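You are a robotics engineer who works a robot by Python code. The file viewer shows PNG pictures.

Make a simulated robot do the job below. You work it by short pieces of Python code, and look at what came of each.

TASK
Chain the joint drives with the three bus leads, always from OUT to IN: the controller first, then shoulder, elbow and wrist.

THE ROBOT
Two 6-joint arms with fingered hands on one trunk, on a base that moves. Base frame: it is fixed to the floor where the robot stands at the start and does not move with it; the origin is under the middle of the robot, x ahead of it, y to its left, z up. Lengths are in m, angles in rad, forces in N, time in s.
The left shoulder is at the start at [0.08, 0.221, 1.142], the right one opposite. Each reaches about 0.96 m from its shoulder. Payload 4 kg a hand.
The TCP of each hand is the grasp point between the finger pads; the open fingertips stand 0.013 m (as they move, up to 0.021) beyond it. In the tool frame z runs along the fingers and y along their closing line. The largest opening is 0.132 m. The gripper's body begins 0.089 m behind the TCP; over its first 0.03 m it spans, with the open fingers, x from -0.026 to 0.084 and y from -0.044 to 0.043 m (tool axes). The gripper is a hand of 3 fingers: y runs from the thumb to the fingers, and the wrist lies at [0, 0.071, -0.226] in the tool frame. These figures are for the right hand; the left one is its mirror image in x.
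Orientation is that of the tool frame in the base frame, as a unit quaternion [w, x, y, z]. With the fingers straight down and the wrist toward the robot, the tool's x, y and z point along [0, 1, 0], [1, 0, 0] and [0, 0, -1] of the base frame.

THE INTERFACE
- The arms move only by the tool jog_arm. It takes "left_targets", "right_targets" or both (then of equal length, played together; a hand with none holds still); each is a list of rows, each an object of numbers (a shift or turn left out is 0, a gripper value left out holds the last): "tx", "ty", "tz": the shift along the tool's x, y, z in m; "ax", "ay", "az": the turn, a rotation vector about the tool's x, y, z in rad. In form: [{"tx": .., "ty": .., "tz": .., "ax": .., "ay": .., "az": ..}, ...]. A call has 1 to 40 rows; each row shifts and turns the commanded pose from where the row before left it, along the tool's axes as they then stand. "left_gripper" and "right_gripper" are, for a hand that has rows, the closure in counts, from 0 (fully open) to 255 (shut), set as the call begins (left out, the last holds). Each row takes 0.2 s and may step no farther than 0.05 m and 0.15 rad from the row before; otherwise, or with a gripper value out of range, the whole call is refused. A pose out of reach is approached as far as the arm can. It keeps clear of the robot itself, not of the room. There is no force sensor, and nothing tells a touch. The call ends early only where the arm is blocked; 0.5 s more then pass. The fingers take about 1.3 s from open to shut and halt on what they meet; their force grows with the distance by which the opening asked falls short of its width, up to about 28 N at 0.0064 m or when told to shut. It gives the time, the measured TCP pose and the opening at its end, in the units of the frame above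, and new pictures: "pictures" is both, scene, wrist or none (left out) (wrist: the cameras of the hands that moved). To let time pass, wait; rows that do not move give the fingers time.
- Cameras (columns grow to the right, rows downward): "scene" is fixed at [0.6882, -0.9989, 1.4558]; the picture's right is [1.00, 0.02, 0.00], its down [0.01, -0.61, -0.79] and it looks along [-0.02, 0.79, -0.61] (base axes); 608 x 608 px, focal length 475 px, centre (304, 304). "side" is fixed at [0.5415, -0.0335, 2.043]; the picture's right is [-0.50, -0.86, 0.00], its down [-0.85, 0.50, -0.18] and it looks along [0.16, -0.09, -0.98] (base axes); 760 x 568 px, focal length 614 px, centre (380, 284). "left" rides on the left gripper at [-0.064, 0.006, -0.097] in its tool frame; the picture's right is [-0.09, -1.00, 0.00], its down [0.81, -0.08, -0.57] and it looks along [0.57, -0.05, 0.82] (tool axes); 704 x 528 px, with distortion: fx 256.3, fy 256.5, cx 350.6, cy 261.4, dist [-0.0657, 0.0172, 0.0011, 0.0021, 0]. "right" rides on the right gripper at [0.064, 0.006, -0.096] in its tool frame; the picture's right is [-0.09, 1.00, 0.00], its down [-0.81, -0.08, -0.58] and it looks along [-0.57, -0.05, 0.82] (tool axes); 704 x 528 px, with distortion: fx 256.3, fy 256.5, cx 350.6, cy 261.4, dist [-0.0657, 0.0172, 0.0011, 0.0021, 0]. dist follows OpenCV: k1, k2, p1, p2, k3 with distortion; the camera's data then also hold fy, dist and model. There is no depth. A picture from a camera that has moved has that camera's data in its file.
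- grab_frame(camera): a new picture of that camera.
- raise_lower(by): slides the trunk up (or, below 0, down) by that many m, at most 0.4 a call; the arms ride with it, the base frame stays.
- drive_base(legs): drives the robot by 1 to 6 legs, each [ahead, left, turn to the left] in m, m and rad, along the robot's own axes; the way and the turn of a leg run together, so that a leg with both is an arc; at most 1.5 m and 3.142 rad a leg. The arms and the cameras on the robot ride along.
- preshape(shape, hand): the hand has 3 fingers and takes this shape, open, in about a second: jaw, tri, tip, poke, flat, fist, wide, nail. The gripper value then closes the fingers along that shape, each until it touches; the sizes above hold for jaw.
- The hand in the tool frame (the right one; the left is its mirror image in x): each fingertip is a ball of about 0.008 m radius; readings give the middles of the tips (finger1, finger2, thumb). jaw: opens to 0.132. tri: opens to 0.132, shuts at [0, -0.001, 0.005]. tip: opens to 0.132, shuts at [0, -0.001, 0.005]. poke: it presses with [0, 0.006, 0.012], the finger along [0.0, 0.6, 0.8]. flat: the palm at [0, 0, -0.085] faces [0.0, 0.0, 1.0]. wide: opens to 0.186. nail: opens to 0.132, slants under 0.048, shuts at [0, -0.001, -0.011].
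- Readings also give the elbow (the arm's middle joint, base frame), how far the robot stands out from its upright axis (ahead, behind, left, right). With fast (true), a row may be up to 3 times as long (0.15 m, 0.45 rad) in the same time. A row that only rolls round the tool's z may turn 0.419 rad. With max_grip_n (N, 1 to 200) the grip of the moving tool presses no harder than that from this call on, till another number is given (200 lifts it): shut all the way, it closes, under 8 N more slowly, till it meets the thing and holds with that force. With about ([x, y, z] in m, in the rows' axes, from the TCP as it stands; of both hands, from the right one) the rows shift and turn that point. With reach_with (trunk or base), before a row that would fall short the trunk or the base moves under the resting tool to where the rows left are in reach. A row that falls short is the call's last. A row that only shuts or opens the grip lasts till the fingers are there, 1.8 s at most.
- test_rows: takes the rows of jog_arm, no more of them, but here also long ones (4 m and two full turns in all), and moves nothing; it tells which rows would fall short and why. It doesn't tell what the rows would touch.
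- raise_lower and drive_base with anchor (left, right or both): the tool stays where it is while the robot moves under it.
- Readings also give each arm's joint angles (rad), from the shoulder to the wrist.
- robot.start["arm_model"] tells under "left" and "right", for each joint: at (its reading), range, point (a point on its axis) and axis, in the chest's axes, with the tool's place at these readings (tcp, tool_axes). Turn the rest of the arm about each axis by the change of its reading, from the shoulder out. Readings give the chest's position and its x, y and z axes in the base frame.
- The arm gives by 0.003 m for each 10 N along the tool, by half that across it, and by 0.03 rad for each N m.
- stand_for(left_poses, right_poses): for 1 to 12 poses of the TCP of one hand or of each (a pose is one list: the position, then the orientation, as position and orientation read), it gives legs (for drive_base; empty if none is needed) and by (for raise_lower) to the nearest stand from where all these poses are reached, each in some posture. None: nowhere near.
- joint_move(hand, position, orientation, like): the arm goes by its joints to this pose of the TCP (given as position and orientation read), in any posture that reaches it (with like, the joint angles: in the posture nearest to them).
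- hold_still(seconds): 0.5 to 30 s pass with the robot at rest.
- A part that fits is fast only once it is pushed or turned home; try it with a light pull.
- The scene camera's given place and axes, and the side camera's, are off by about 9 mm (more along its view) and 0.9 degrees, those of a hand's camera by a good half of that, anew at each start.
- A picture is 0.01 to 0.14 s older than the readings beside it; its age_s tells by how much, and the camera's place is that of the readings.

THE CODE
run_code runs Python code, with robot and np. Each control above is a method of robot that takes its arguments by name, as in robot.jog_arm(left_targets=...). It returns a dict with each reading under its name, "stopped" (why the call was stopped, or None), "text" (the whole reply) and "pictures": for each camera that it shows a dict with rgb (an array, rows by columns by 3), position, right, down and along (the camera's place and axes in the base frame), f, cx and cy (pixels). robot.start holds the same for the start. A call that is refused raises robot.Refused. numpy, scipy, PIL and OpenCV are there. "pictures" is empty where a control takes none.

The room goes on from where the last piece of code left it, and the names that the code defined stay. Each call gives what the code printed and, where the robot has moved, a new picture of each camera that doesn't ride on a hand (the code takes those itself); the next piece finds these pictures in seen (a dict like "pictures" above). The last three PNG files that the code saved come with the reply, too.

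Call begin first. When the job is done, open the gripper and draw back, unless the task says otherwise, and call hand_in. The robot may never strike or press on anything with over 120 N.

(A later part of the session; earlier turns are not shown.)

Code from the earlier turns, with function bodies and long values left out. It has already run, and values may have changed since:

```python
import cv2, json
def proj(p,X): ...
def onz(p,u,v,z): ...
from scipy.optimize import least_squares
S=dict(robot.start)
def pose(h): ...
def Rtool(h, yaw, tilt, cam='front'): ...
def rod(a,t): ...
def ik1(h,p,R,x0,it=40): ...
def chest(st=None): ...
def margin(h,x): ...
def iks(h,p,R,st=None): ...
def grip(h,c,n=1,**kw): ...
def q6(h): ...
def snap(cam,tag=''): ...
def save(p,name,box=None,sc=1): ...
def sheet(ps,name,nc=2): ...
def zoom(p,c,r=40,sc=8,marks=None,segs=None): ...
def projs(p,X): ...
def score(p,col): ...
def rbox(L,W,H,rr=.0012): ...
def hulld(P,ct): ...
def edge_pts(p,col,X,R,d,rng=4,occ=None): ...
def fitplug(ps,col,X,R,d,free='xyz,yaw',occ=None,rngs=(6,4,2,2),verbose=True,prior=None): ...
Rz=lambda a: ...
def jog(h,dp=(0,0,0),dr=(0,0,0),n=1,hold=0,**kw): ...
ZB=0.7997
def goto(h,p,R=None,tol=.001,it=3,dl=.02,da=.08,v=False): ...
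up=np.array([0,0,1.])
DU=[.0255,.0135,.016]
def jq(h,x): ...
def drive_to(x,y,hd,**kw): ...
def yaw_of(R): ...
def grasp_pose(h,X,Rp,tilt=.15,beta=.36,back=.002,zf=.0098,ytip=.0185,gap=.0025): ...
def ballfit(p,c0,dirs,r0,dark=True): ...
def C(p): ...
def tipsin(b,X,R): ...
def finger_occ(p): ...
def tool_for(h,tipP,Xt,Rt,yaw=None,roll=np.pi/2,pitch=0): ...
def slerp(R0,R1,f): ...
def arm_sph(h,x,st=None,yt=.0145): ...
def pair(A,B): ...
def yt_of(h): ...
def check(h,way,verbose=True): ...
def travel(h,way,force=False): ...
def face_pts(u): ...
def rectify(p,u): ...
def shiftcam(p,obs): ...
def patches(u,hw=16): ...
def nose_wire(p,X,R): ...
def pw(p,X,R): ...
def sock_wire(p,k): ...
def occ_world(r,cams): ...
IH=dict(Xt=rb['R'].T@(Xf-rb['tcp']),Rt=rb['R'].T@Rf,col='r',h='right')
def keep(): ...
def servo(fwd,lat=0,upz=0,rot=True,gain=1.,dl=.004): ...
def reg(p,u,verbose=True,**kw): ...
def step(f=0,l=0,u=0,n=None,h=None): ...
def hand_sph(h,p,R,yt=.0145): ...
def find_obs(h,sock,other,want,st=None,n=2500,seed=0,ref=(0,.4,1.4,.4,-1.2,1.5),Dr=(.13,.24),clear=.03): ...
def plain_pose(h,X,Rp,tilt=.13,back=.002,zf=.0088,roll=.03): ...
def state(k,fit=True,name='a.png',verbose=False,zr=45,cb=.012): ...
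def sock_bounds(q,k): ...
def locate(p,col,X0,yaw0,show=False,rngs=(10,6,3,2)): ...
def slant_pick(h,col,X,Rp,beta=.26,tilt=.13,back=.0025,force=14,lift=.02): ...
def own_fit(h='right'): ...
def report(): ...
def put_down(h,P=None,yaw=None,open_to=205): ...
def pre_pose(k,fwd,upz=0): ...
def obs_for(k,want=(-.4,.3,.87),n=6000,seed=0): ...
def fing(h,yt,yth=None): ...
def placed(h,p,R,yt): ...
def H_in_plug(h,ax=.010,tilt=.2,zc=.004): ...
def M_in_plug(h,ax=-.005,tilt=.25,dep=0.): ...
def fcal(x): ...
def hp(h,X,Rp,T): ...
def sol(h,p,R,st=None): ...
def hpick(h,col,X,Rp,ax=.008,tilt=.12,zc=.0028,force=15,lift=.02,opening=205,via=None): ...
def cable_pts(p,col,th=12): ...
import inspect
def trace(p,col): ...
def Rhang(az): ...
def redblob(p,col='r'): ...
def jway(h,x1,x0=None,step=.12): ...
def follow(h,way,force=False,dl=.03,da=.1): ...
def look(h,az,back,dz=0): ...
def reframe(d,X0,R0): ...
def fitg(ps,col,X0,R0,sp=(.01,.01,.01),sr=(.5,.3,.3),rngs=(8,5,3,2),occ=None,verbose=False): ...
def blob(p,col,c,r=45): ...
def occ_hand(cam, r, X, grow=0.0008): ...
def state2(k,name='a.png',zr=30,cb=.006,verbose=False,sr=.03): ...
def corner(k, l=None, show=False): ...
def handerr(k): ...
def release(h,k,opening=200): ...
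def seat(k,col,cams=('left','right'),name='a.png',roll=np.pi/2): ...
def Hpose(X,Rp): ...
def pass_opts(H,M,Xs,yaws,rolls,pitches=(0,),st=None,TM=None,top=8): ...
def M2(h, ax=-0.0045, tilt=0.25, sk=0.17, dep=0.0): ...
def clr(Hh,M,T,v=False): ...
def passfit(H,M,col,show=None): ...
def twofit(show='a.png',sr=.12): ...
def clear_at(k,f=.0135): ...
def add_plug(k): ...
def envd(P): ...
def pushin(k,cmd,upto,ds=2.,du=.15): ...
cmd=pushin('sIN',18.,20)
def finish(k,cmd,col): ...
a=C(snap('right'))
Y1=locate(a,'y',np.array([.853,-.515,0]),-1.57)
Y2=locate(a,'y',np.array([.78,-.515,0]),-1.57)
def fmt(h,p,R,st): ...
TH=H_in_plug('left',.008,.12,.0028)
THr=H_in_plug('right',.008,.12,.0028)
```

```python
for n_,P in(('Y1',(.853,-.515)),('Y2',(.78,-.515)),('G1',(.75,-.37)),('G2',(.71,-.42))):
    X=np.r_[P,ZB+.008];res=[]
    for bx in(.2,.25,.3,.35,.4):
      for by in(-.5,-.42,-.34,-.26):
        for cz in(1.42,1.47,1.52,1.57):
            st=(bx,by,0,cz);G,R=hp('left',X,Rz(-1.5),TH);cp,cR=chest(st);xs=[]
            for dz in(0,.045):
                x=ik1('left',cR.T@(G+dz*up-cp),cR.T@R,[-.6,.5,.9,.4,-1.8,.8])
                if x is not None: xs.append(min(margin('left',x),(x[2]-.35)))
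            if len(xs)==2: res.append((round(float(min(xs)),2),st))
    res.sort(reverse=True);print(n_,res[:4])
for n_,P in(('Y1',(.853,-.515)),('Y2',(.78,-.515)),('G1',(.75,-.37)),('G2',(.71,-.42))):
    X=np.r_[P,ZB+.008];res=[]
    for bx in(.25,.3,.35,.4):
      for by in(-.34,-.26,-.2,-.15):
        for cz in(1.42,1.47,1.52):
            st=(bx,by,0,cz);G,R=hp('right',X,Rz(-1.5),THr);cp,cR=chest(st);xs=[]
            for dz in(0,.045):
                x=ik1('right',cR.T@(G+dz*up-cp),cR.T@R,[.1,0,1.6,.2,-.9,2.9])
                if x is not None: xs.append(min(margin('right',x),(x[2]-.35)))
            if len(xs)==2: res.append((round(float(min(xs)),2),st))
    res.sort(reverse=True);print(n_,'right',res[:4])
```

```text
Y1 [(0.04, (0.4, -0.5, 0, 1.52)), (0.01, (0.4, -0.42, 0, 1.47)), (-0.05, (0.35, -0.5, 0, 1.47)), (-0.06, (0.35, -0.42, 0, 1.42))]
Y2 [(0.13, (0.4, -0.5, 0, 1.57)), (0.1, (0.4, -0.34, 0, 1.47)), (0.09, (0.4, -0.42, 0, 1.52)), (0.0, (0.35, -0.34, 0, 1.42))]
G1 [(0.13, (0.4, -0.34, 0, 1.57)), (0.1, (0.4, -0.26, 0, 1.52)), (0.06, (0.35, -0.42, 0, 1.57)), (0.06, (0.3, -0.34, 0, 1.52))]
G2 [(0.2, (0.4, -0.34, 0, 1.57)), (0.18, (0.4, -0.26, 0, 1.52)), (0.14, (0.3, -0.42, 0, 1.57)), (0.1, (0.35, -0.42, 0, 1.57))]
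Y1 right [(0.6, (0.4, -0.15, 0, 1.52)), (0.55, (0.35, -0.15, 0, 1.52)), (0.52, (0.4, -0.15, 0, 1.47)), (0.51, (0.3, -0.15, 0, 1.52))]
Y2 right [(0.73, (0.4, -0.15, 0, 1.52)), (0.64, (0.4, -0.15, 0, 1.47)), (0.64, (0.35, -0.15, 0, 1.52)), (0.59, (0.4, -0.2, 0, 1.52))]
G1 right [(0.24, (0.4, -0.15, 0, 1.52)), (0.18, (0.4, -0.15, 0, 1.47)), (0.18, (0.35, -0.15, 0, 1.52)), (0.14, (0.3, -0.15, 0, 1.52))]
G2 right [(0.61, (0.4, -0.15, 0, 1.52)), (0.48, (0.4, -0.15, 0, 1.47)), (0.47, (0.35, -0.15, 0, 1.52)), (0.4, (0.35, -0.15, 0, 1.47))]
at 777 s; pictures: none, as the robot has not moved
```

```python
TML=M2('left',-.006,.28,0.08,0)
IH.update(h='left',roll=np.pi/2,Rt=TML[1].T,Xt=-TML[1].T@TML[0])
for st in[None,(.34,-.28,0,1.45),(.34,-.36,0,1.45),(.36,-.45,0,1.45),(.38,-.5,0,1.45)]:
    print('st',st)
    for n_,P in(('Y1',(.853,-.515)),('Y2',(.78,-.515))):
        print(n_,'R',fmt('right',*hp('right',np.r_[P,ZB+.008],Rz(-1.5),THr),st))
    for k in('sOUT','eIN','eOUT'): print(k,fmt('left',*pre_pose(k,.0135),st))
```

```text
st None
Y1 R [([0.23, 0.1, 1.41, 0.35, -0.88, 2.77], 0.09)]
Y2 R [([0.27, -0.09, 1.62, 0.37, -0.91, 2.73], 0.09)]
sOUT []
eIN []
eOUT []
st (0.34, -0.28, 0, 1.45)
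Y1 R [([0.15, -0.02, 1.6, 0.29, -0.92, 2.87], 0.09)]
Y2 R [([0.18, -0.22, 1.79, 0.32, -0.93, 2.83], 0.09)]
sOUT [([-0.51, 0.56, 0.86, 0.51, -0.83, 1.93], 0.011)]
eIN []
eOUT []
st (0.34, -0.36, 0, 1.45)
Y1 R []
Y2 R []
sOUT [([-0.37, 0.43, 1.07, 0.55, -0.97, 1.84], 0.011)]
eIN [([-0.55, 0.72, 0.59, 0.54, -0.71, 1.9], 0.012)]
eOUT []
st (0.36, -0.45, 0, 1.45)
Y1 R [([-0.32, -0.04, 1.61, -0.09, -0.88, -2.81], 0.09)]
Y2 R [([-0.4, -0.22, 1.79, -0.16, -0.88, -2.71], 0.09)]
sOUT [([-0.22, 0.29, 1.29, 0.6, -1.11, 1.73], 0.011)]
eIN [([-0.43, 0.45, 1.05, 0.52, -0.93, 1.89], 0.012)]
eOUT [([-0.52, 0.57, 0.85, 0.5, -0.82, 1.95], 0.013)]
st (0.38, -0.5, 0, 1.45)
Y1 R [([-0.47, -0.04, 1.61, -0.21, -0.9, -2.63], 0.09)]
Y2 R [([-0.58, -0.2, 1.78, -0.29, -0.92, -2.49], 0.09)]
sOUT [([-0.12, 0.21, 1.4, 0.63, -1.2, 1.66], 0.011)]
eIN [([-0.36, 0.33, 1.24, 0.54, -1.03, 1.86], 0.012)]
eOUT [([-0.46, 0.42, 1.1, 0.5, -0.94, 1.93], 0.013)]
at 777 s; pictures: none, as the robot has not moved
```

```python
G,R=hp('right',np.array([.853,-.515,ZB+.008]),Rz(-1.5),THr)
grip('right',205,max_grip_n=200)
print(travel('right',[((.85,-.46,.97),Rtool('right',-.7,.1)),(G+.07*up+[-.005,.02,0],R)]))
def findplugs(p,col,rmin=5,zc=ZB+.012):
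    m=(score(p,col)>22).astype(np.uint8);dt=cv2.distanceTransform(m,cv2.DIST_L2,5);out=[]
    n,lab,stt,cen=cv2.connectedComponentsWithStats((dt>rmin).astype(np.uint8))
    for i in range(1,n): out.append((onz(p,*cen[i],zc),cen[i].round(),stt[i,4]))
    return out
a=C(snap('right'));print(findplugs(a,'y'));save(a,'a.png')
```

```text
right path: env 0.070 other 0.151 joint 0.10 j6 1.06 [ 0.19  0.07  1.65  0.27 -1.06  2.9 ]
True
[(array([ 0.7863, -0.5179,  0.8117]), array([444., 162.]), np.int32(662)), (array([ 0.8483, -0.5145,  0.8117]), array([347., 169.]), np.int32(499)), (array([0.3954, 1.6694, 0.8117]), array([426., 500.]), np.int32(246)), (array([0.6645, 1.6185, 0.8117]), array([386., 500.]), np.int32(22))]
at 783 s; pictures: scene, side, a.png
```

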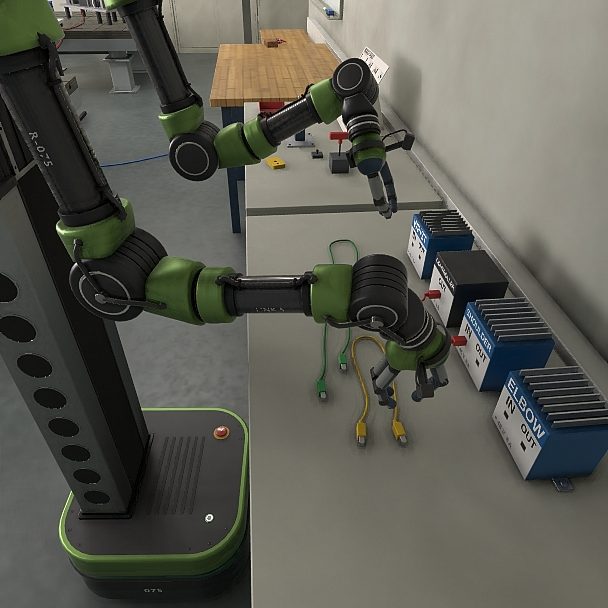

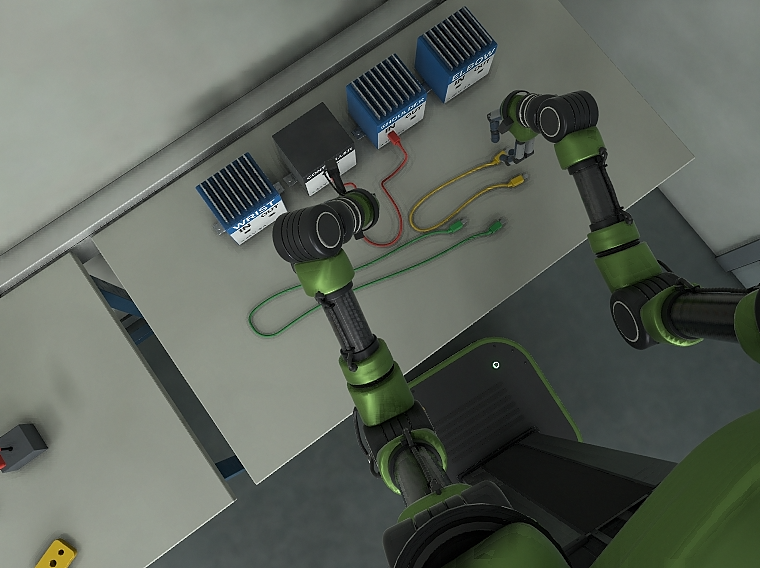

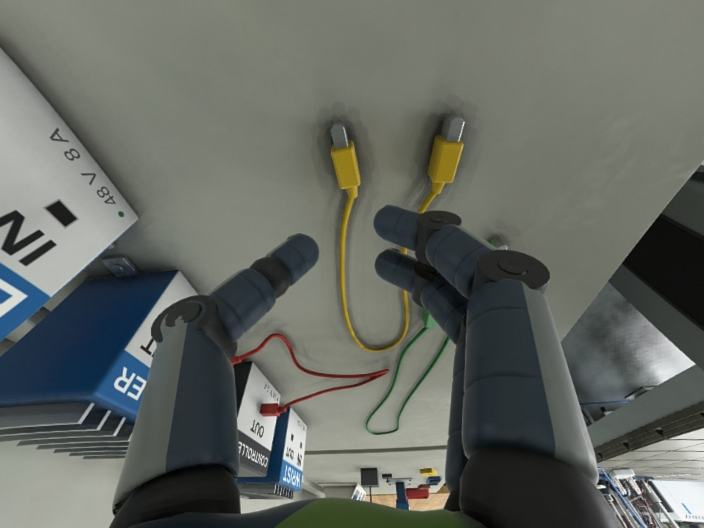

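```python
Y1=locate(a,'y',np.array([.8483,-.5145,0]),-1.4);Y2=locate(a,'y',np.array([.7863,-.5179,0]),-1.57)
sheet([zoom(a,proj(a,Y[0]),40,6,segs=pw(a,*Y)) for Y in(Y1,Y2)],'b.png')
print(hpick('right','y',*Y1))
```

```text
X [ 0.8487 -0.5158  0.8077] ypr [-1.3764  0.      0.    ] d [0.0255 0.0135 0.016 ] n 94 med 0.19
X [ 0.7854 -0.5183  0.8077] ypr [-1.6212  0.      0.    ] d [0.0255 0.0135 0.016 ] n 94 med 0.17
right path: env 0.045 other 0.285 joint 0.21 j6 1.05 [ 0.25  0.1   1.54  0.41 -1.05  2.67]
X [ 0.8492 -0.516   0.8077] ypr [-1.3627  0.      0.    ] d [0.0255 0.0135 0.016 ] n 98 med 0.27
before [[20.4, -21.0, 2.3], [-3.9, -22.2, 4.8], [8.0, 21.5, 4.8]]
X [ 0.8476 -0.515   0.8077] ypr [-1.4227  0.      0.    ] d [0.0255 0.0135 0.016 ] n 55 med 0.30
closed [[21.9, -10.3, 2.0], [-2.3, -13.6, 5.3], [8.3, 12.2, 5.8]] 0.0101
lifted 0.0101
True
at 792 s; pictures: scene, side, b.png, a.png
```

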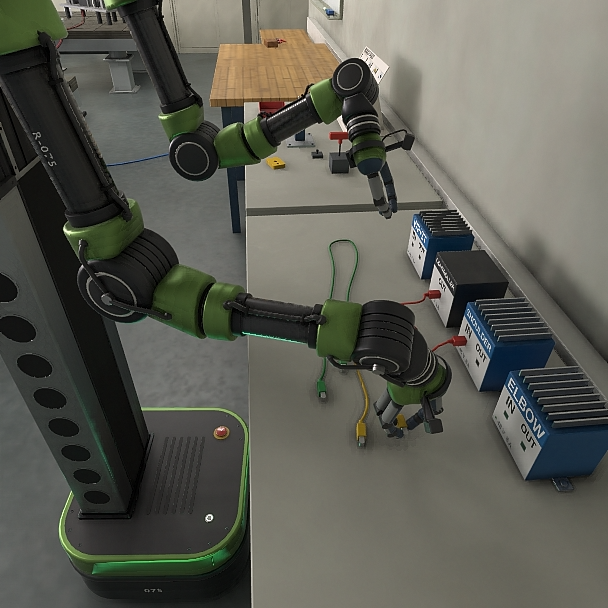

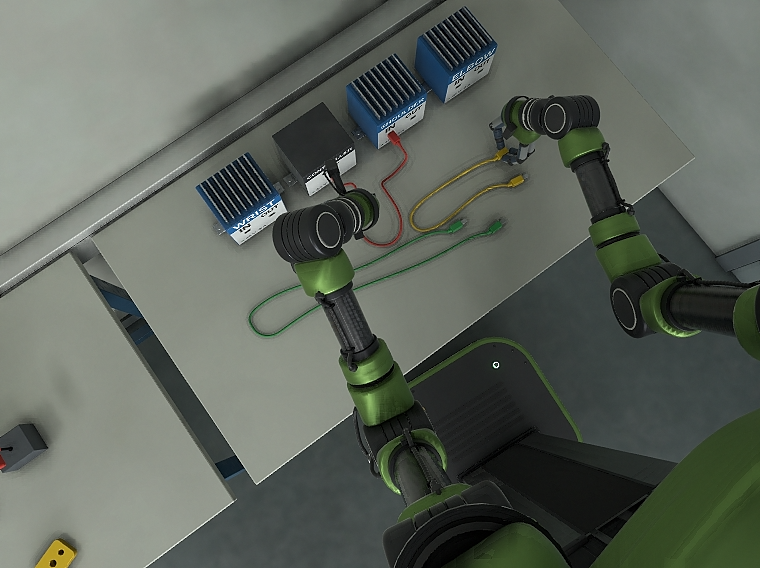

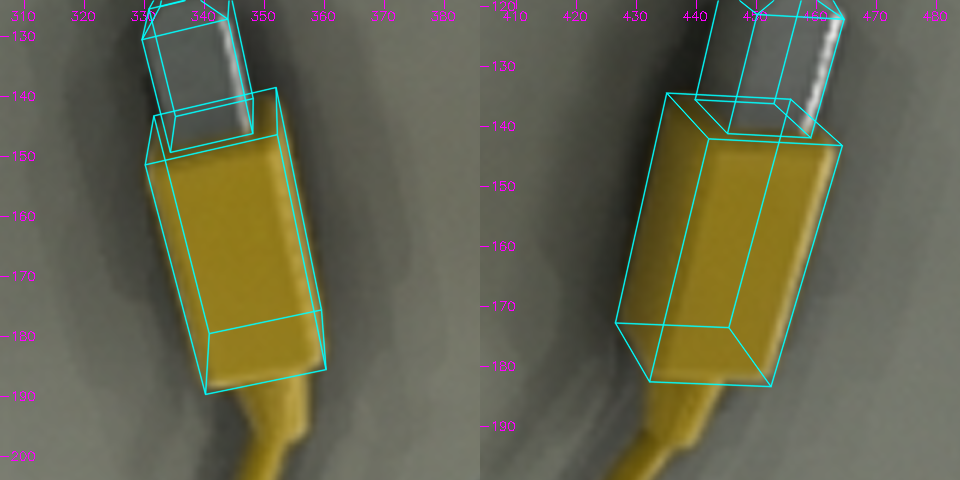

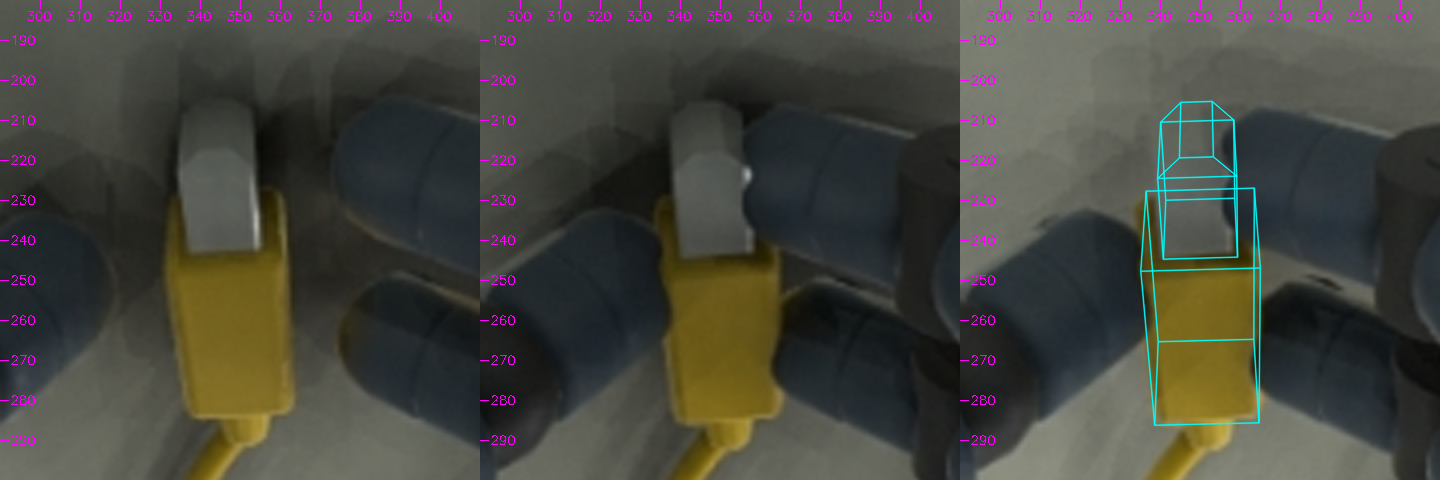

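```python
jog('right',-.02*up,n=5,hold=3);grip('right',212,max_grip_n=200)
b=C(snap('right'));X,Rp=locate(b,'y',np.array([.848,-.515,0]),-1.4,rngs=(4,3,2));tp=tipsin(b,X,Rp);print(tp.round(1))
jog('right',Rp@np.array([(7.5-tp[2,0]),-(tp[2,1]+tp[:2,1].mean())/2,3.0-tp[:,2].mean()])*.001,n=2,hold=3)
b=C(snap('right'));X,Rp,_=fitplug([b],'y',X,Rp,DU,'xy,yaw',occ=[finger_occ(b)],verbose=False);print(tipsin(b,X,Rp).round(1))
grip('right',255,max_grip_n=15)
c=C(snap('right'));X,Rp,_=fitplug([c],'y',X,Rp,DU,'xy,yaw',occ=[finger_occ(c)]);print('closed',tipsin(c,X,Rp).round(1).tolist(),S['right_grip_width'])
IH.update(Xt=c['R'].T@(X-c['tcp']),Rt=c['R'].T@Rp,col='y',h='right')
jog('right',.03*up,n=4,hold=3);d=own_fit('right')
sheet([zoom(q,(350,240),60,4) for q in(b,c)]+[zoom(d,(350,240),60,4,segs=pw(d,IH['Xt'],IH['Rt']))],'a.png',3)
```

```text
X [ 0.8488 -0.5169  0.8077] ypr [-1.3979  0.      0.    ] d [0.0255 0.0135 0.016 ] n 123 med 0.22
[[ 20.2 -17.4   1.3]
 [ -3.3 -18.6   4. ]
 [  6.2  21.2   4. ]]
[[ 22.1 -18.4   1.8]
 [ -1.  -20.    5.5]
 [  8.8  19.7   5.6]]
X [ 0.8488 -0.5157  0.8077] ypr [-1.457  0.     0.   ] d [0.0255 0.0135 0.016 ] n 56 med 0.37
closed [[22.9, -9.2, 3.3], [0.3, -13.4, 5.7], [9.0, 12.7, 6.1]] 0.0097
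own fit shift [1.9 0.2 2.2] [ 3.2 -0.2  1.4]
in-grasp roll -3.2 tilt -6.9 tips [[20.8, -9.8, 1.6], [-1.9, -13.4, 4.3], [7.3, 12.5, 3.2]]
at 799 s; pictures: scene, side, a.png
```

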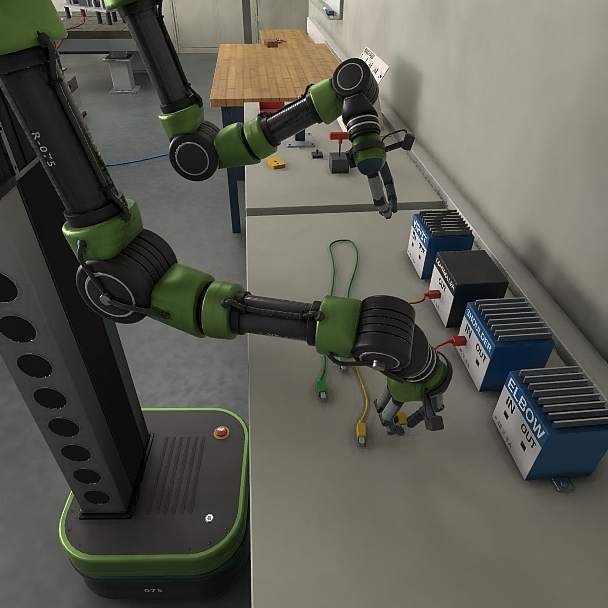

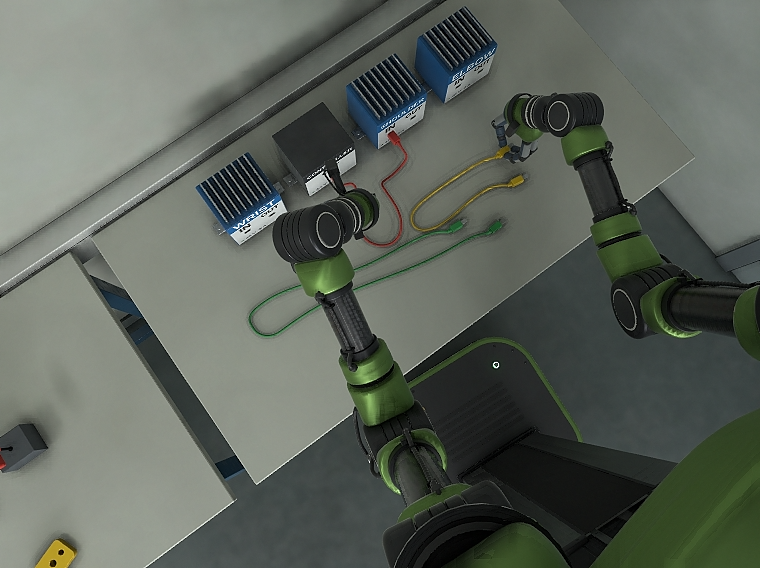

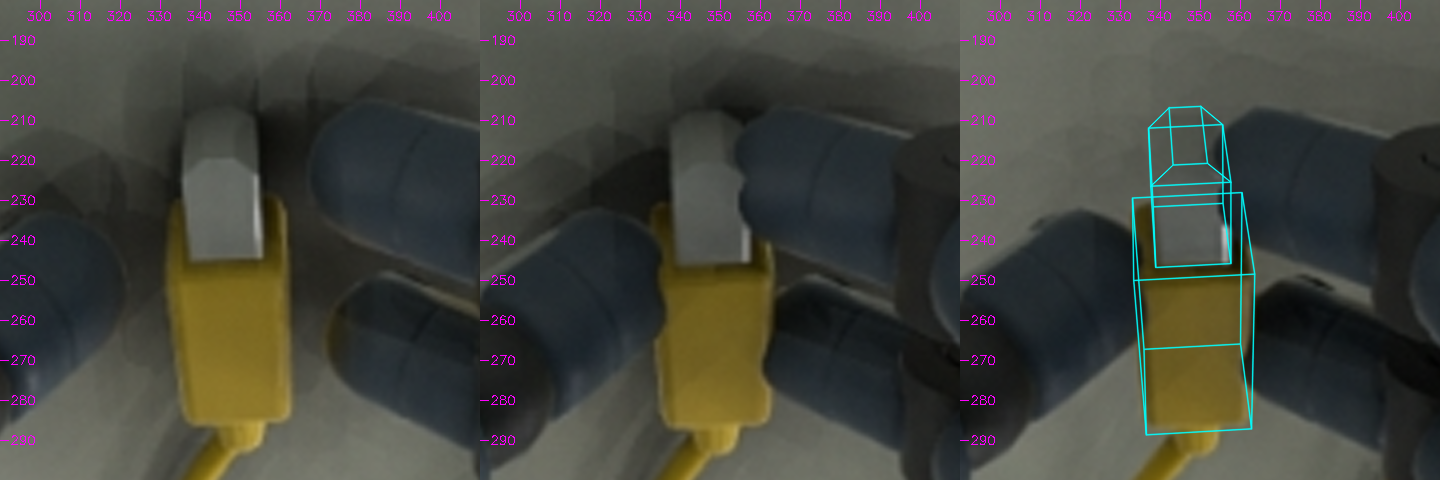

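```python
IHH=dict(IH)
print(travel('left',[((.80,-.02,1.06),Rtool('left',-.2,.5))]))
print(travel('right',[Hpose(np.array([.85,-.50,.90]),Rz(-1.2)),Hpose(np.array([.85,-.47,.94]),Rz(-.3)@rod([1,0,0],.3))]))
r=drive_to(.36,-.42,S['robot x, y, heading'][2],anchor='right');print(r['stopped'],pose('right')[0],pose('left')[0],S['right_grip_width'])
TML=M2('left',-.006,.28,0,0)
po_=pass_opts('right','left',[(.85,-.44,.95),(.85,-.44,1.0),(.82,-.44,.95)],(-.5,-.3,0),(.6,.8,1.0),TM=TML)
```

```text
left path: env 0.154 other 0.295 joint 0.06 j6 1.75 [ 0.26  0.04  2.14  0.92 -1.94  1.36]
True
right path: env 0.046 other 0.316 joint 0.22 j6 1.09 [ 0.29  0.31  1.45  0.97 -1.79  1.77]
True
base [0.3608, -0.4197, 0.029] [0.3612, -0.4172, 1.467]
None [ 0.8563 -0.473   0.947 ] [ 0.8668 -0.1864  1.0595] 0.0097
(np.float64(0.34), np.float64(0.107), [0.85, -0.44, 0.95], -0.3, 1.0, 0, array([ 0.11,  0.01,  1.49,  1.64, -1.5 ,  1.51]), array([-0.16,  0.07,  1.62,  1.29, -1.55,  1.45]))
(np.float64(0.34), np.float64(0.123), [0.82, -0.44, 0.95], -0.3, 1.0, 0, array([ 0.12, -0.07,  1.57,  1.64, -1.51,  1.51]), array([-0.17, -0.01,  1.71,  1.29, -1.55,  1.47]))
(np.float64(0.31), np.float64(0.114), [0.85, -0.44, 0.95], -0.3, 0.8, 0, array([ 0.06,  0.01,  1.62,  1.43, -1.45,  1.68]), array([-0.1 ,  0.09,  1.48,  1.49, -1.59,  1.37]))
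(np.float64(0.3), np.float64(0.141), [0.85, -0.44, 1.0], -0.3, 0.8, 0, array([ 0.06,  0.01,  1.76,  1.42, -1.47,  1.83]), array([-0.1 ,  0.08,  1.64,  1.49, -1.6 ,  1.52]))
(np.float64(0.3), np.float64(0.142), [0.85, -0.44, 1.0], -0.3, 1.0, 0, array([ 0.11, -0.01,  1.65,  1.63, -1.49,  1.65]), array([-0.16,  0.08,  1.75,  1.29, -1.59,  1.59]))
(np.float64(0.3), np.float64(0.125), [0.82, -0.44, 0.95], -0.3, 0.8, 0, array([ 0.06, -0.07,  1.7 ,  1.43, -1.46,  1.69]), array([-0.1 ,  0.01,  1.58,  1.49, -1.58,  1.38]))
(np.float64(0.27), np.float64(0.135), [0.85, -0.44, 1.0], -0.3, 0.6, 0, array([-0.01,  0.05,  1.83,  1.2 , -1.5 ,  1.99]), array([-0.05,  0.1 ,  1.49,  1.69, -1.63,  1.44]))
(np.float64(0.26), np.float64(0.094), [0.85, -0.44, 0.95], -0.3, 0.6, 0, array([-0.01,  0.03,  1.7 ,  1.21, -1.45,  1.86]), array([-0.05,  0.12,  1.32,  1.68, -1.64,  1.29]))
at 809 s; pictures: scene, side
```

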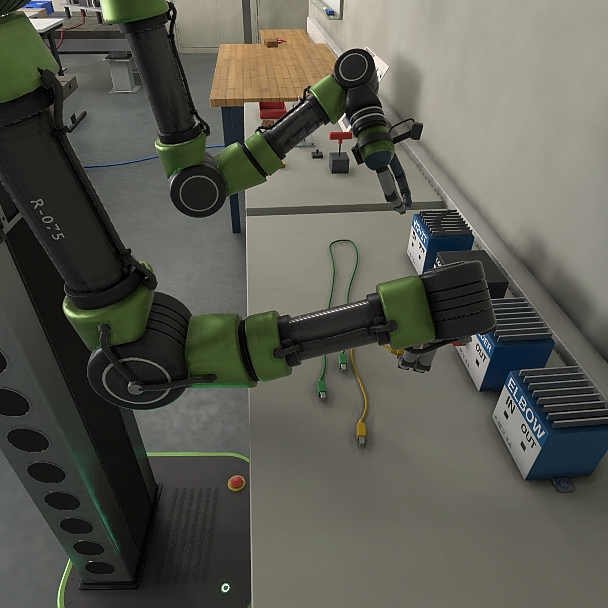

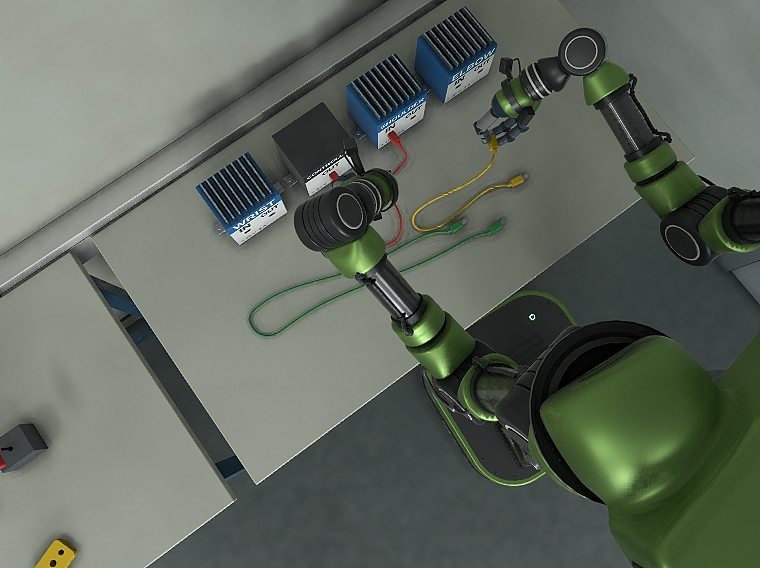

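```python
def pass_in(H,M,Xp,Rp,TM,via=None):
    col=IH['col'];Hh=placed(H,*Hpose(np.zeros(3),np.eye(3)),.012);print('clear',[c_[0] for c_ in clr(Hh,M,TM)])
    pm,Rm=hp(M,Xp,Rp,TM);ph,Rh_=Hpose(Xp,Rp)
    if not travel(H,[(ph,Rh_)]): return
    grip(M,200,max_grip_n=200)
    if not travel(M,(via or [])+[(pm-.08*Rm[:,2],Rm)]): return
    goto(H,ph,Rh_,it=1);goto(M,pm-.03*Rm[:,2],Rm,it=2,dl=.01)
    X,R,a,im0=passfit(H,M,col);pm,Rm=hp(M,X,R,TM)
    goto(M,pm-.012*Rm[:,2],Rm,it=1,dl=.004)
    X,R,a,im1=passfit(H,M,col);pm,_=hp(M,X,R,TM)
    jog(M,pm-a['tcp'],n=4,hold=3)
    X,R,a,im2=passfit(H,M,col);sheet(im0+im2,'a.png');return X,R,a
TML=M2('left',-.006,.28,0,-.0005)
res=pass_in('right','left',np.array([.85,-.45,.96]),Rz(-.3)@rod([1,0,0],.8),TML)
```

```text
clear [np.float64(1.6), np.float64(5.3), np.float64(5.7), np.float64(4.9), np.float64(5.4)]
right path: env 0.119 other 0.214 joint 0.48 j6 1.48 [ 0.09  0.01  1.65  1.43 -1.48  1.71]
left path: env 0.144 other 0.036 joint 0.07 j6 1.72 [ 0.02  0.07  1.7   1.52 -1.72  1.56]
shift [-0.1 -2.1 -1.9] turn [-3.9  0.9 -0.5] n [59, 50] M tips [[-2.2, 34.6, -19.7], [-25.0, 28.6, -20.1], [-15.3, 29.9, 25.4]] w 0.0096 0.0277
shift [-1.4 -5.1 -1.2] turn [-3.7  2.2 -0.4] n [80, 50] M tips [[4.0, 15.8, -21.5], [-18.9, 10.0, -21.3], [-8.5, 14.2, 23.9]] w 0.0096 0.0277
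shift [-1.5 -4.  -1.4] turn [-3.5  1.4 -0.6] n [92, 48] M tips [[4.4, 1.3, -23.1], [-18.5, -4.5, -22.6], [-7.6, -0.1, 22.5]] w 0.0096 0.0277
at 821 s; pictures: scene, side, a.png
```

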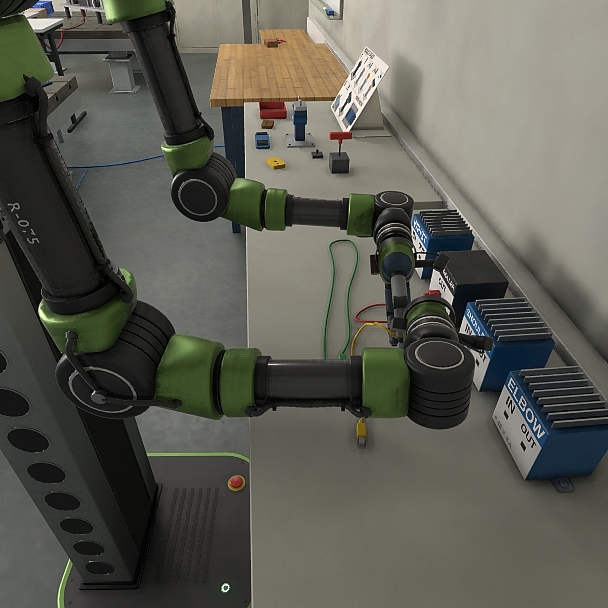

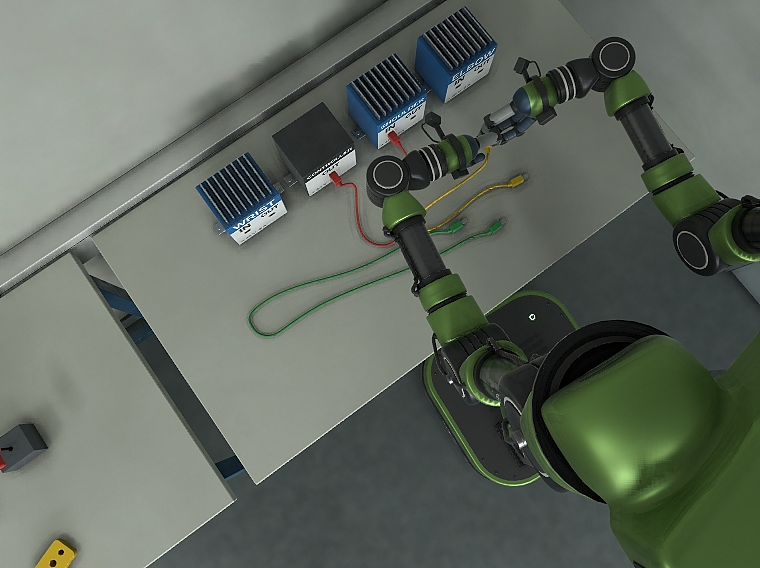

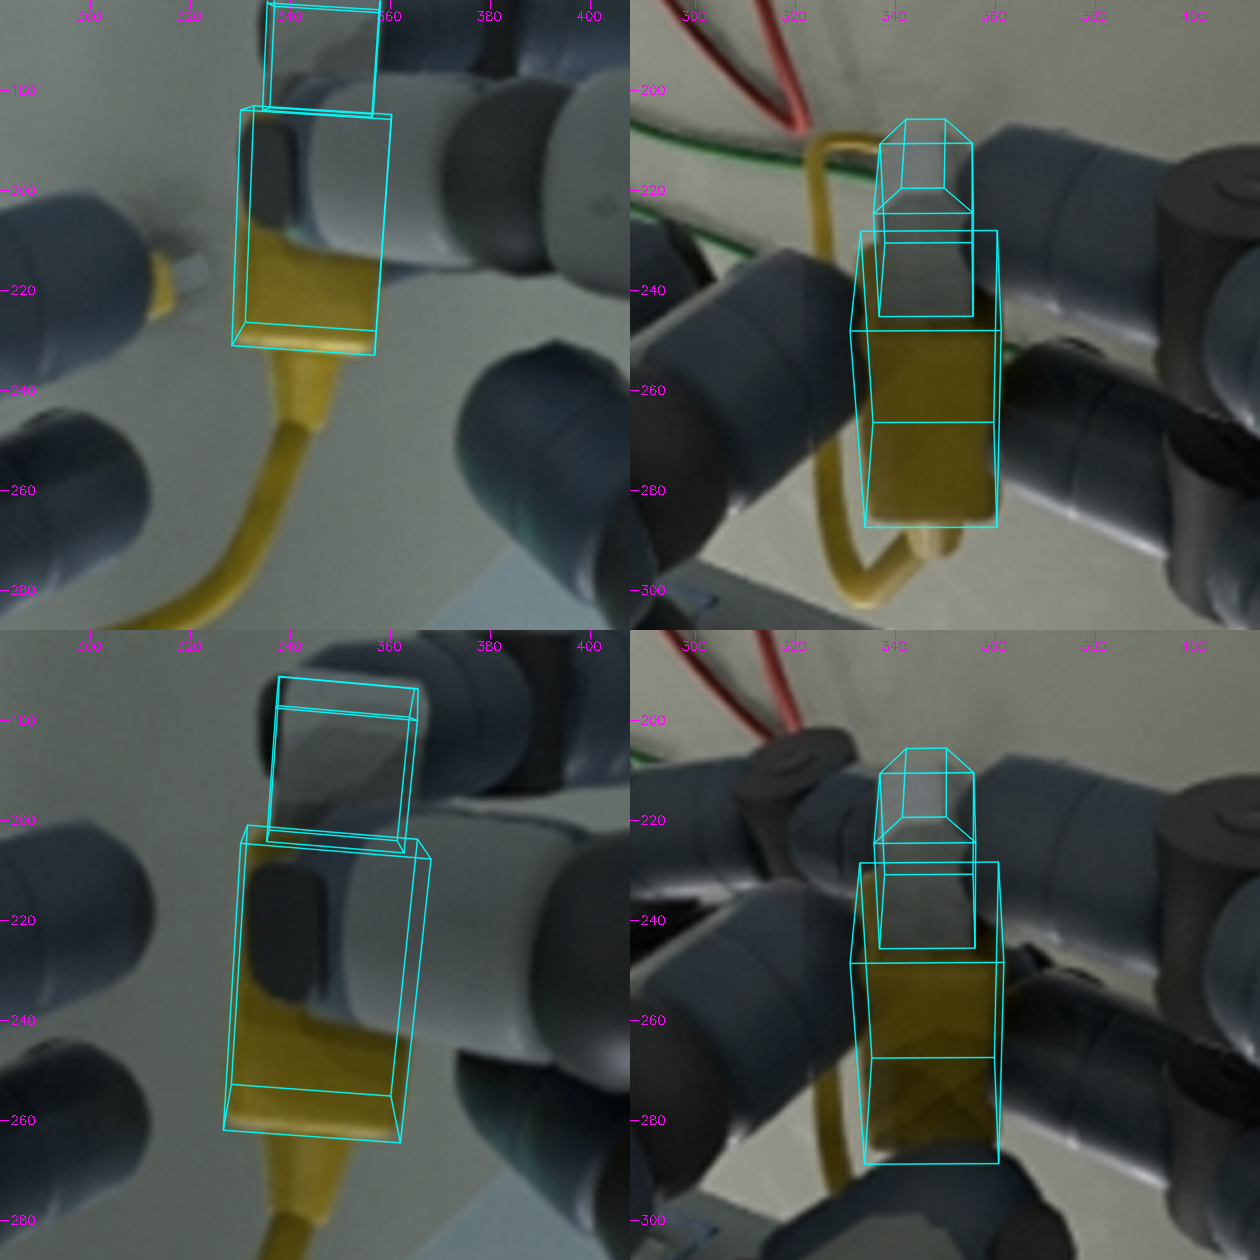

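```python
def circ(p,c_,r_):
    v=c_-p['position'];v/=np.linalg.norm(v);a_=np.cross(v,up);a_/=np.linalg.norm(a_);b_=np.cross(v,a_);t=np.linspace(0,6.283,25)
    P=projs(p,c_+r_*(np.cos(t)[:,None]*a_+np.sin(t)[:,None]*b_));return list(zip(P[:-1],P[1:]))
def tipview(H,M,sh=np.zeros(3)):
    a=C(snap(M));l=C(snap(H));W=a['tips']@a['R'].T+a['tcp']+sh;X0=l['tcp']+l['R']@IH['Xt'];R0=l['R']@IH['Rt']
    print('M tips by kinematics',((W-X0)@R0*1000).round(1).tolist())
    WH=l['tips']@l['R'].T+l['tcp']-sh
    return [zoom(l,(350,270),63,5,segs=sum([circ(l,w_,.008) for w_ in W],[])+pw(l,X0,R0)),zoom(a,(345,225),63,5,segs=sum([circ(a,w_,.008) for w_ in WH],[])+pw(a,X0-sh,R0))]
X,R,a=res
sheet(tipview('right','left')+tipview('right','left',R@np.array([1.5,4,1.4])*.001),'a.png')
```

```text
M tips by kinematics [[2.3, -4.1, -24.7], [-20.6, -9.7, -23.2], [-8.5, -2.7, 21.2]]
M tips by kinematics [[3.9, -0.1, -23.6], [-19.1, -5.6, -22.1], [-7.0, 1.4, 22.3]]
at 821 s; pictures: a.png
```

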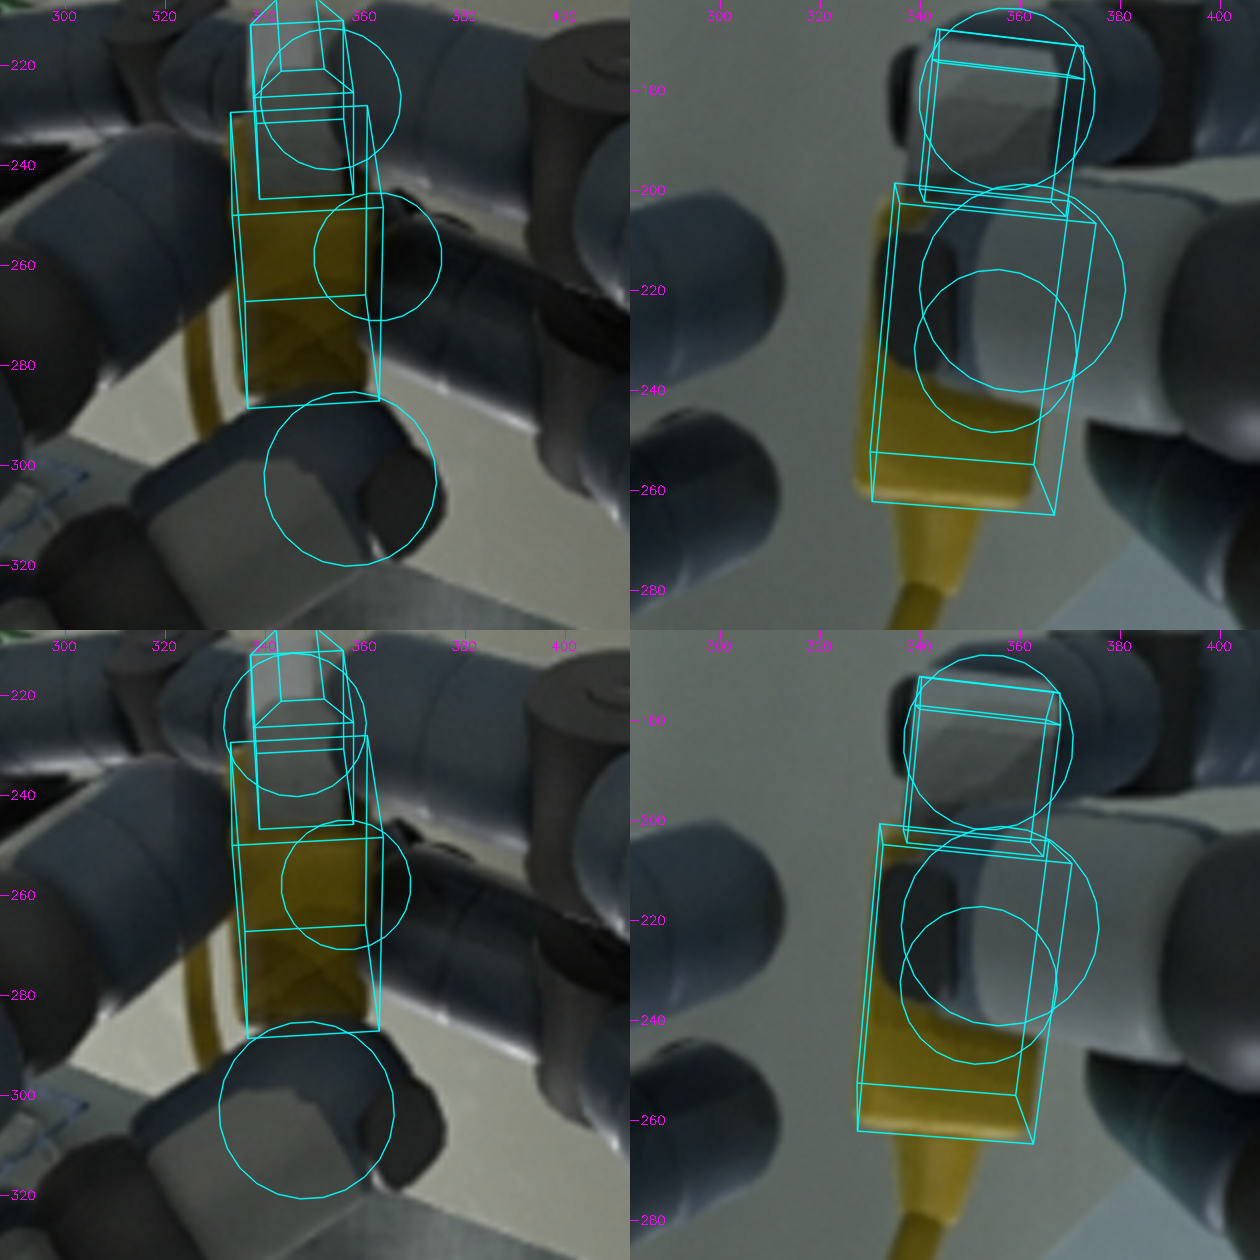

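```python
def passfit(H,M,col,show=None):
    a=C(snap(M));l=C(snap(H));X0=l['tcp']+l['R']@IH['Xt'];R0=l['R']@IH['Rt'];B0=rbox(*DU);x=np.zeros(11)
    oc=[finger_occ(a)+occ_hand(a,l,X0,0.),finger_occ(l)+occ_hand(l,a,X0,0.)]
    def un(x): return X0+R0@(x[:3]+x[6:9]),R0@cv2.Rodrigues(x[3:6])[0],dict(l,position=l['position']+R0@x[6:9])
    for rng in(5,3,2,2):
        X,R,ll=un(x);E=[edge_pts(c_,col,X,R,DU,rng,o_) for c_,o_ in zip((a,ll),oc)]
        def f(x):
            X,R,ll=un(x);B=B0@R.T+X
            return np.concatenate([hulld(projs(c_,B),e)-b_ for c_,e,b_ in zip((a,ll),E,x[9:]) if len(e)]+[x[:3]/.001*.5,x[3:6]/.03*.5,x[6:9]/[.001,.0005,.001]*.5,x[9:]/.7*.5])
        x=least_squares(f,x,loss='cauchy',f_scale=max(.5,rng/4),x_scale=[.001]*3+[.05]*3+[.001]*3+[1,1]).x
    X,R,ll=un(x);print('shift',((X-X0)@R0*1000).round(1),'turn',np.degrees(x[3:6]).round(1),'bias',x[9:].round(2),'M tips',tipsin(a,X,R).round(1).tolist(),'w',S[H+'_grip_width'],S[M+'_grip_width'])
    im=[zoom(a,(345,225),63,5,segs=pw(a,X,R)),zoom(l,(350,270),63,5,segs=pw(ll,X,R)+sum([circ(ll,w_,.008) for w_ in a['tips']@a['R'].T+a['tcp']],[]))]
    if show: sheet(im,show)
    return X,R,a,im
X,R,a,im0=passfit('right','left','y')
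jog('left',R@np.array([.0015,.0032,0]),n=2,hold=3)
X,R,a,im1=passfit('right','left','y');sheet(im0+im1,'a.png')
```

```text
shift [-1.4 -3.8 -1.4] turn [-3.7  1.4 -0.5] bias [-0.04  0.45] M tips [[4.3, 1.2, -23.2], [-18.6, -4.6, -22.6], [-7.7, -0.4, 22.5]] w 0.0096 0.0277
shift [-0.5  0.3 -0.6] turn [-6.5  1.4  0.2] bias [-0.63  0.47] M tips [[4.8, 0.5, -23.0], [-18.1, -5.0, -22.8], [-7.1, -3.2, 22.5]] w 0.0096 0.0277
at 822 s; pictures: scene, side, a.png
```

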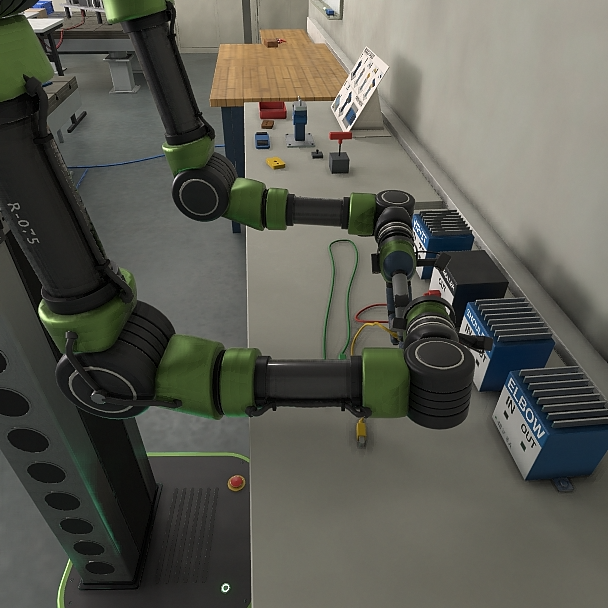

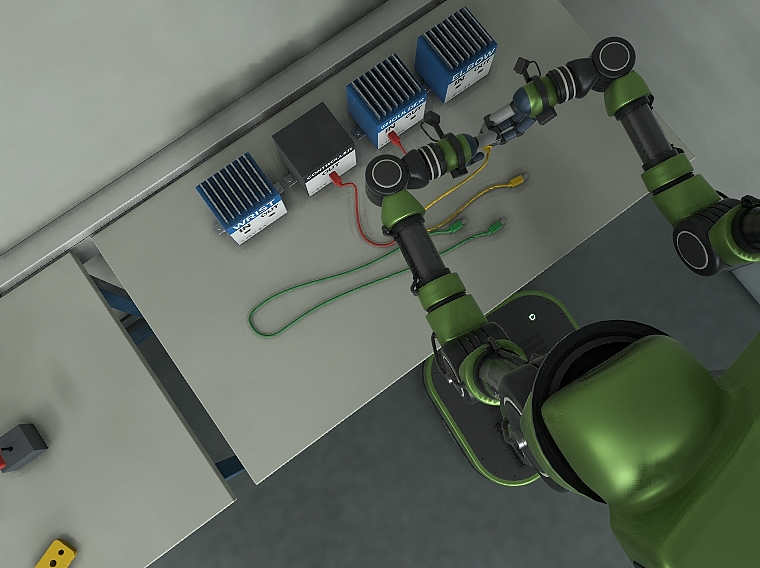

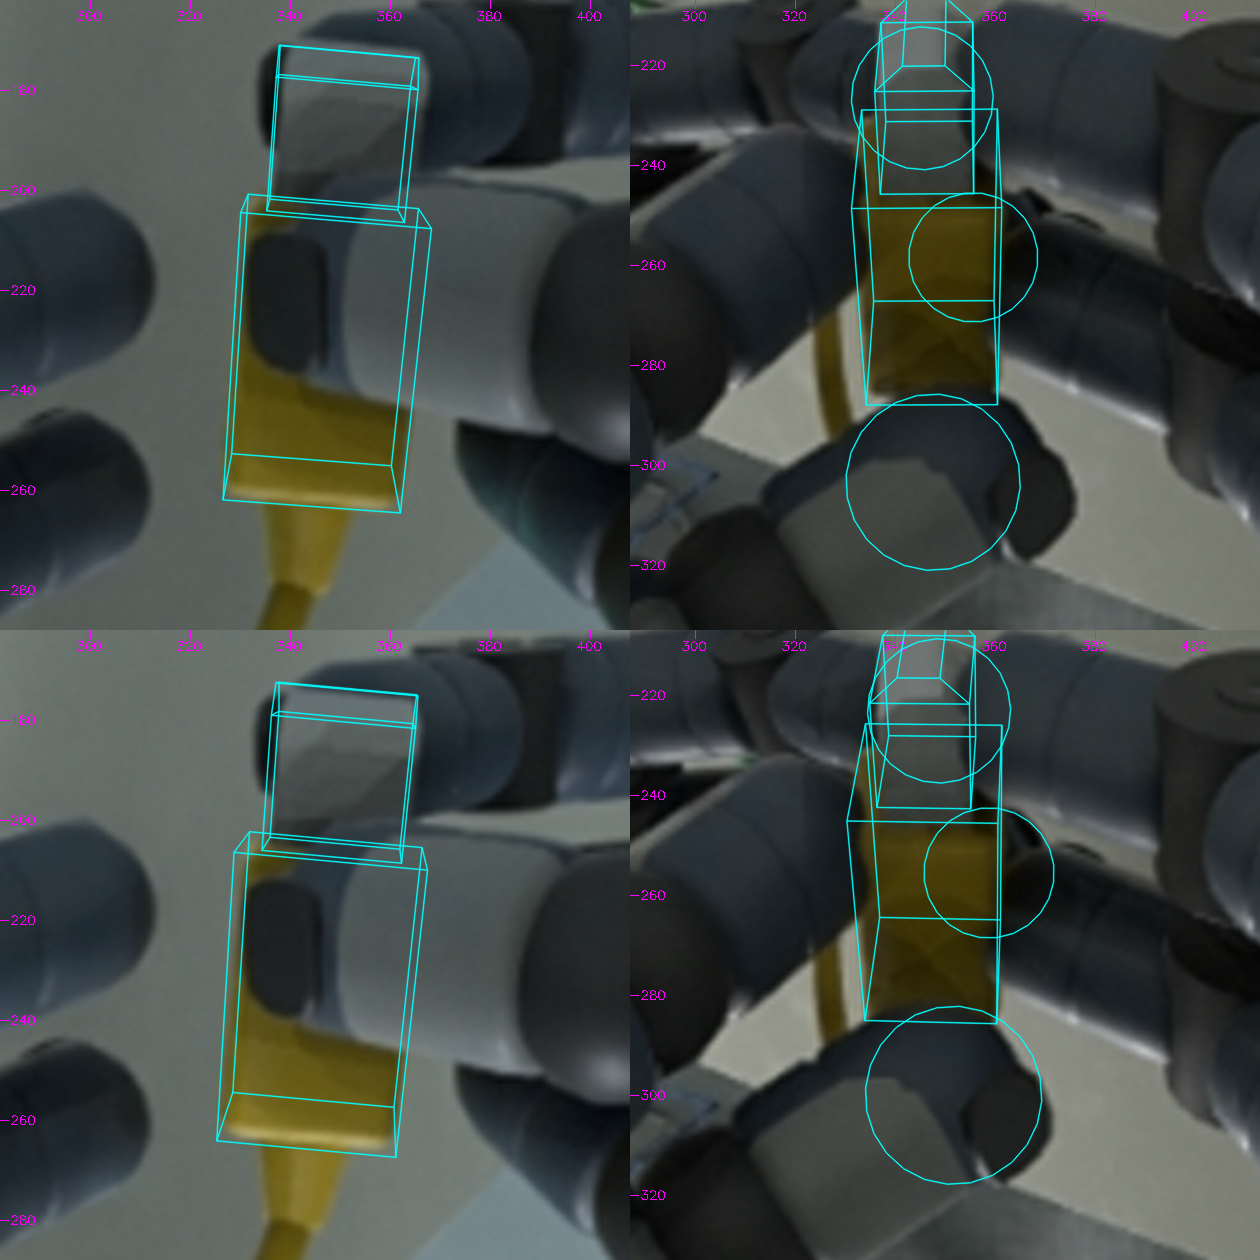

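```python
jog('left',R@np.array([.0005,.0012,0]),n=2,hold=3)
X,R,a,im0=passfit('right','left','y')
grip('left',255,max_grip_n=15)
X,R,a,im1=passfit('right','left','y');sheet(im0+im1,'b.png')
def pass_out(H,M,X,R,a):
    if S[M+'_grip_width']<.0105: print('M grip doubtful');return
    Xt_,Rt_=a['R'].T@(X-a['tcp']),a['R'].T@R;pl,Rl=pose(H)
    grip(H,208,max_grip_n=200)
    jog(H,-.03*Rl[:,2]+.006*R[:,0],n=5);jog(H,-.05*Rl[:,2],n=3,hold=2)
    IH.update(Xt=Xt_,Rt=Rt_,h=M,roll=-np.pi/2 if M=='right' else np.pi/2);twofit()
pass_out('right','left',X,R,a)
```

```text
shift [-0.   0.3 -1.5] turn [-6.3  1.4  0. ] bias [-0.6   0.53] M tips [[4.8, 1.8, -22.9], [-18.1, -3.9, -22.7], [-7.2, -1.8, 22.6]] w 0.0096 0.0277
shift [ 0.2  0.2 -1.9] turn [-2.7 -1.5  0.7] bias [-0.86  0.31] M tips [[4.0, 0.1, -12.9], [-19.3, -4.9, -11.0], [-6.4, -0.5, 14.5]] w 0.0099 0.0098
M grip doubtful
at 825 s; pictures: scene, side, b.png
```

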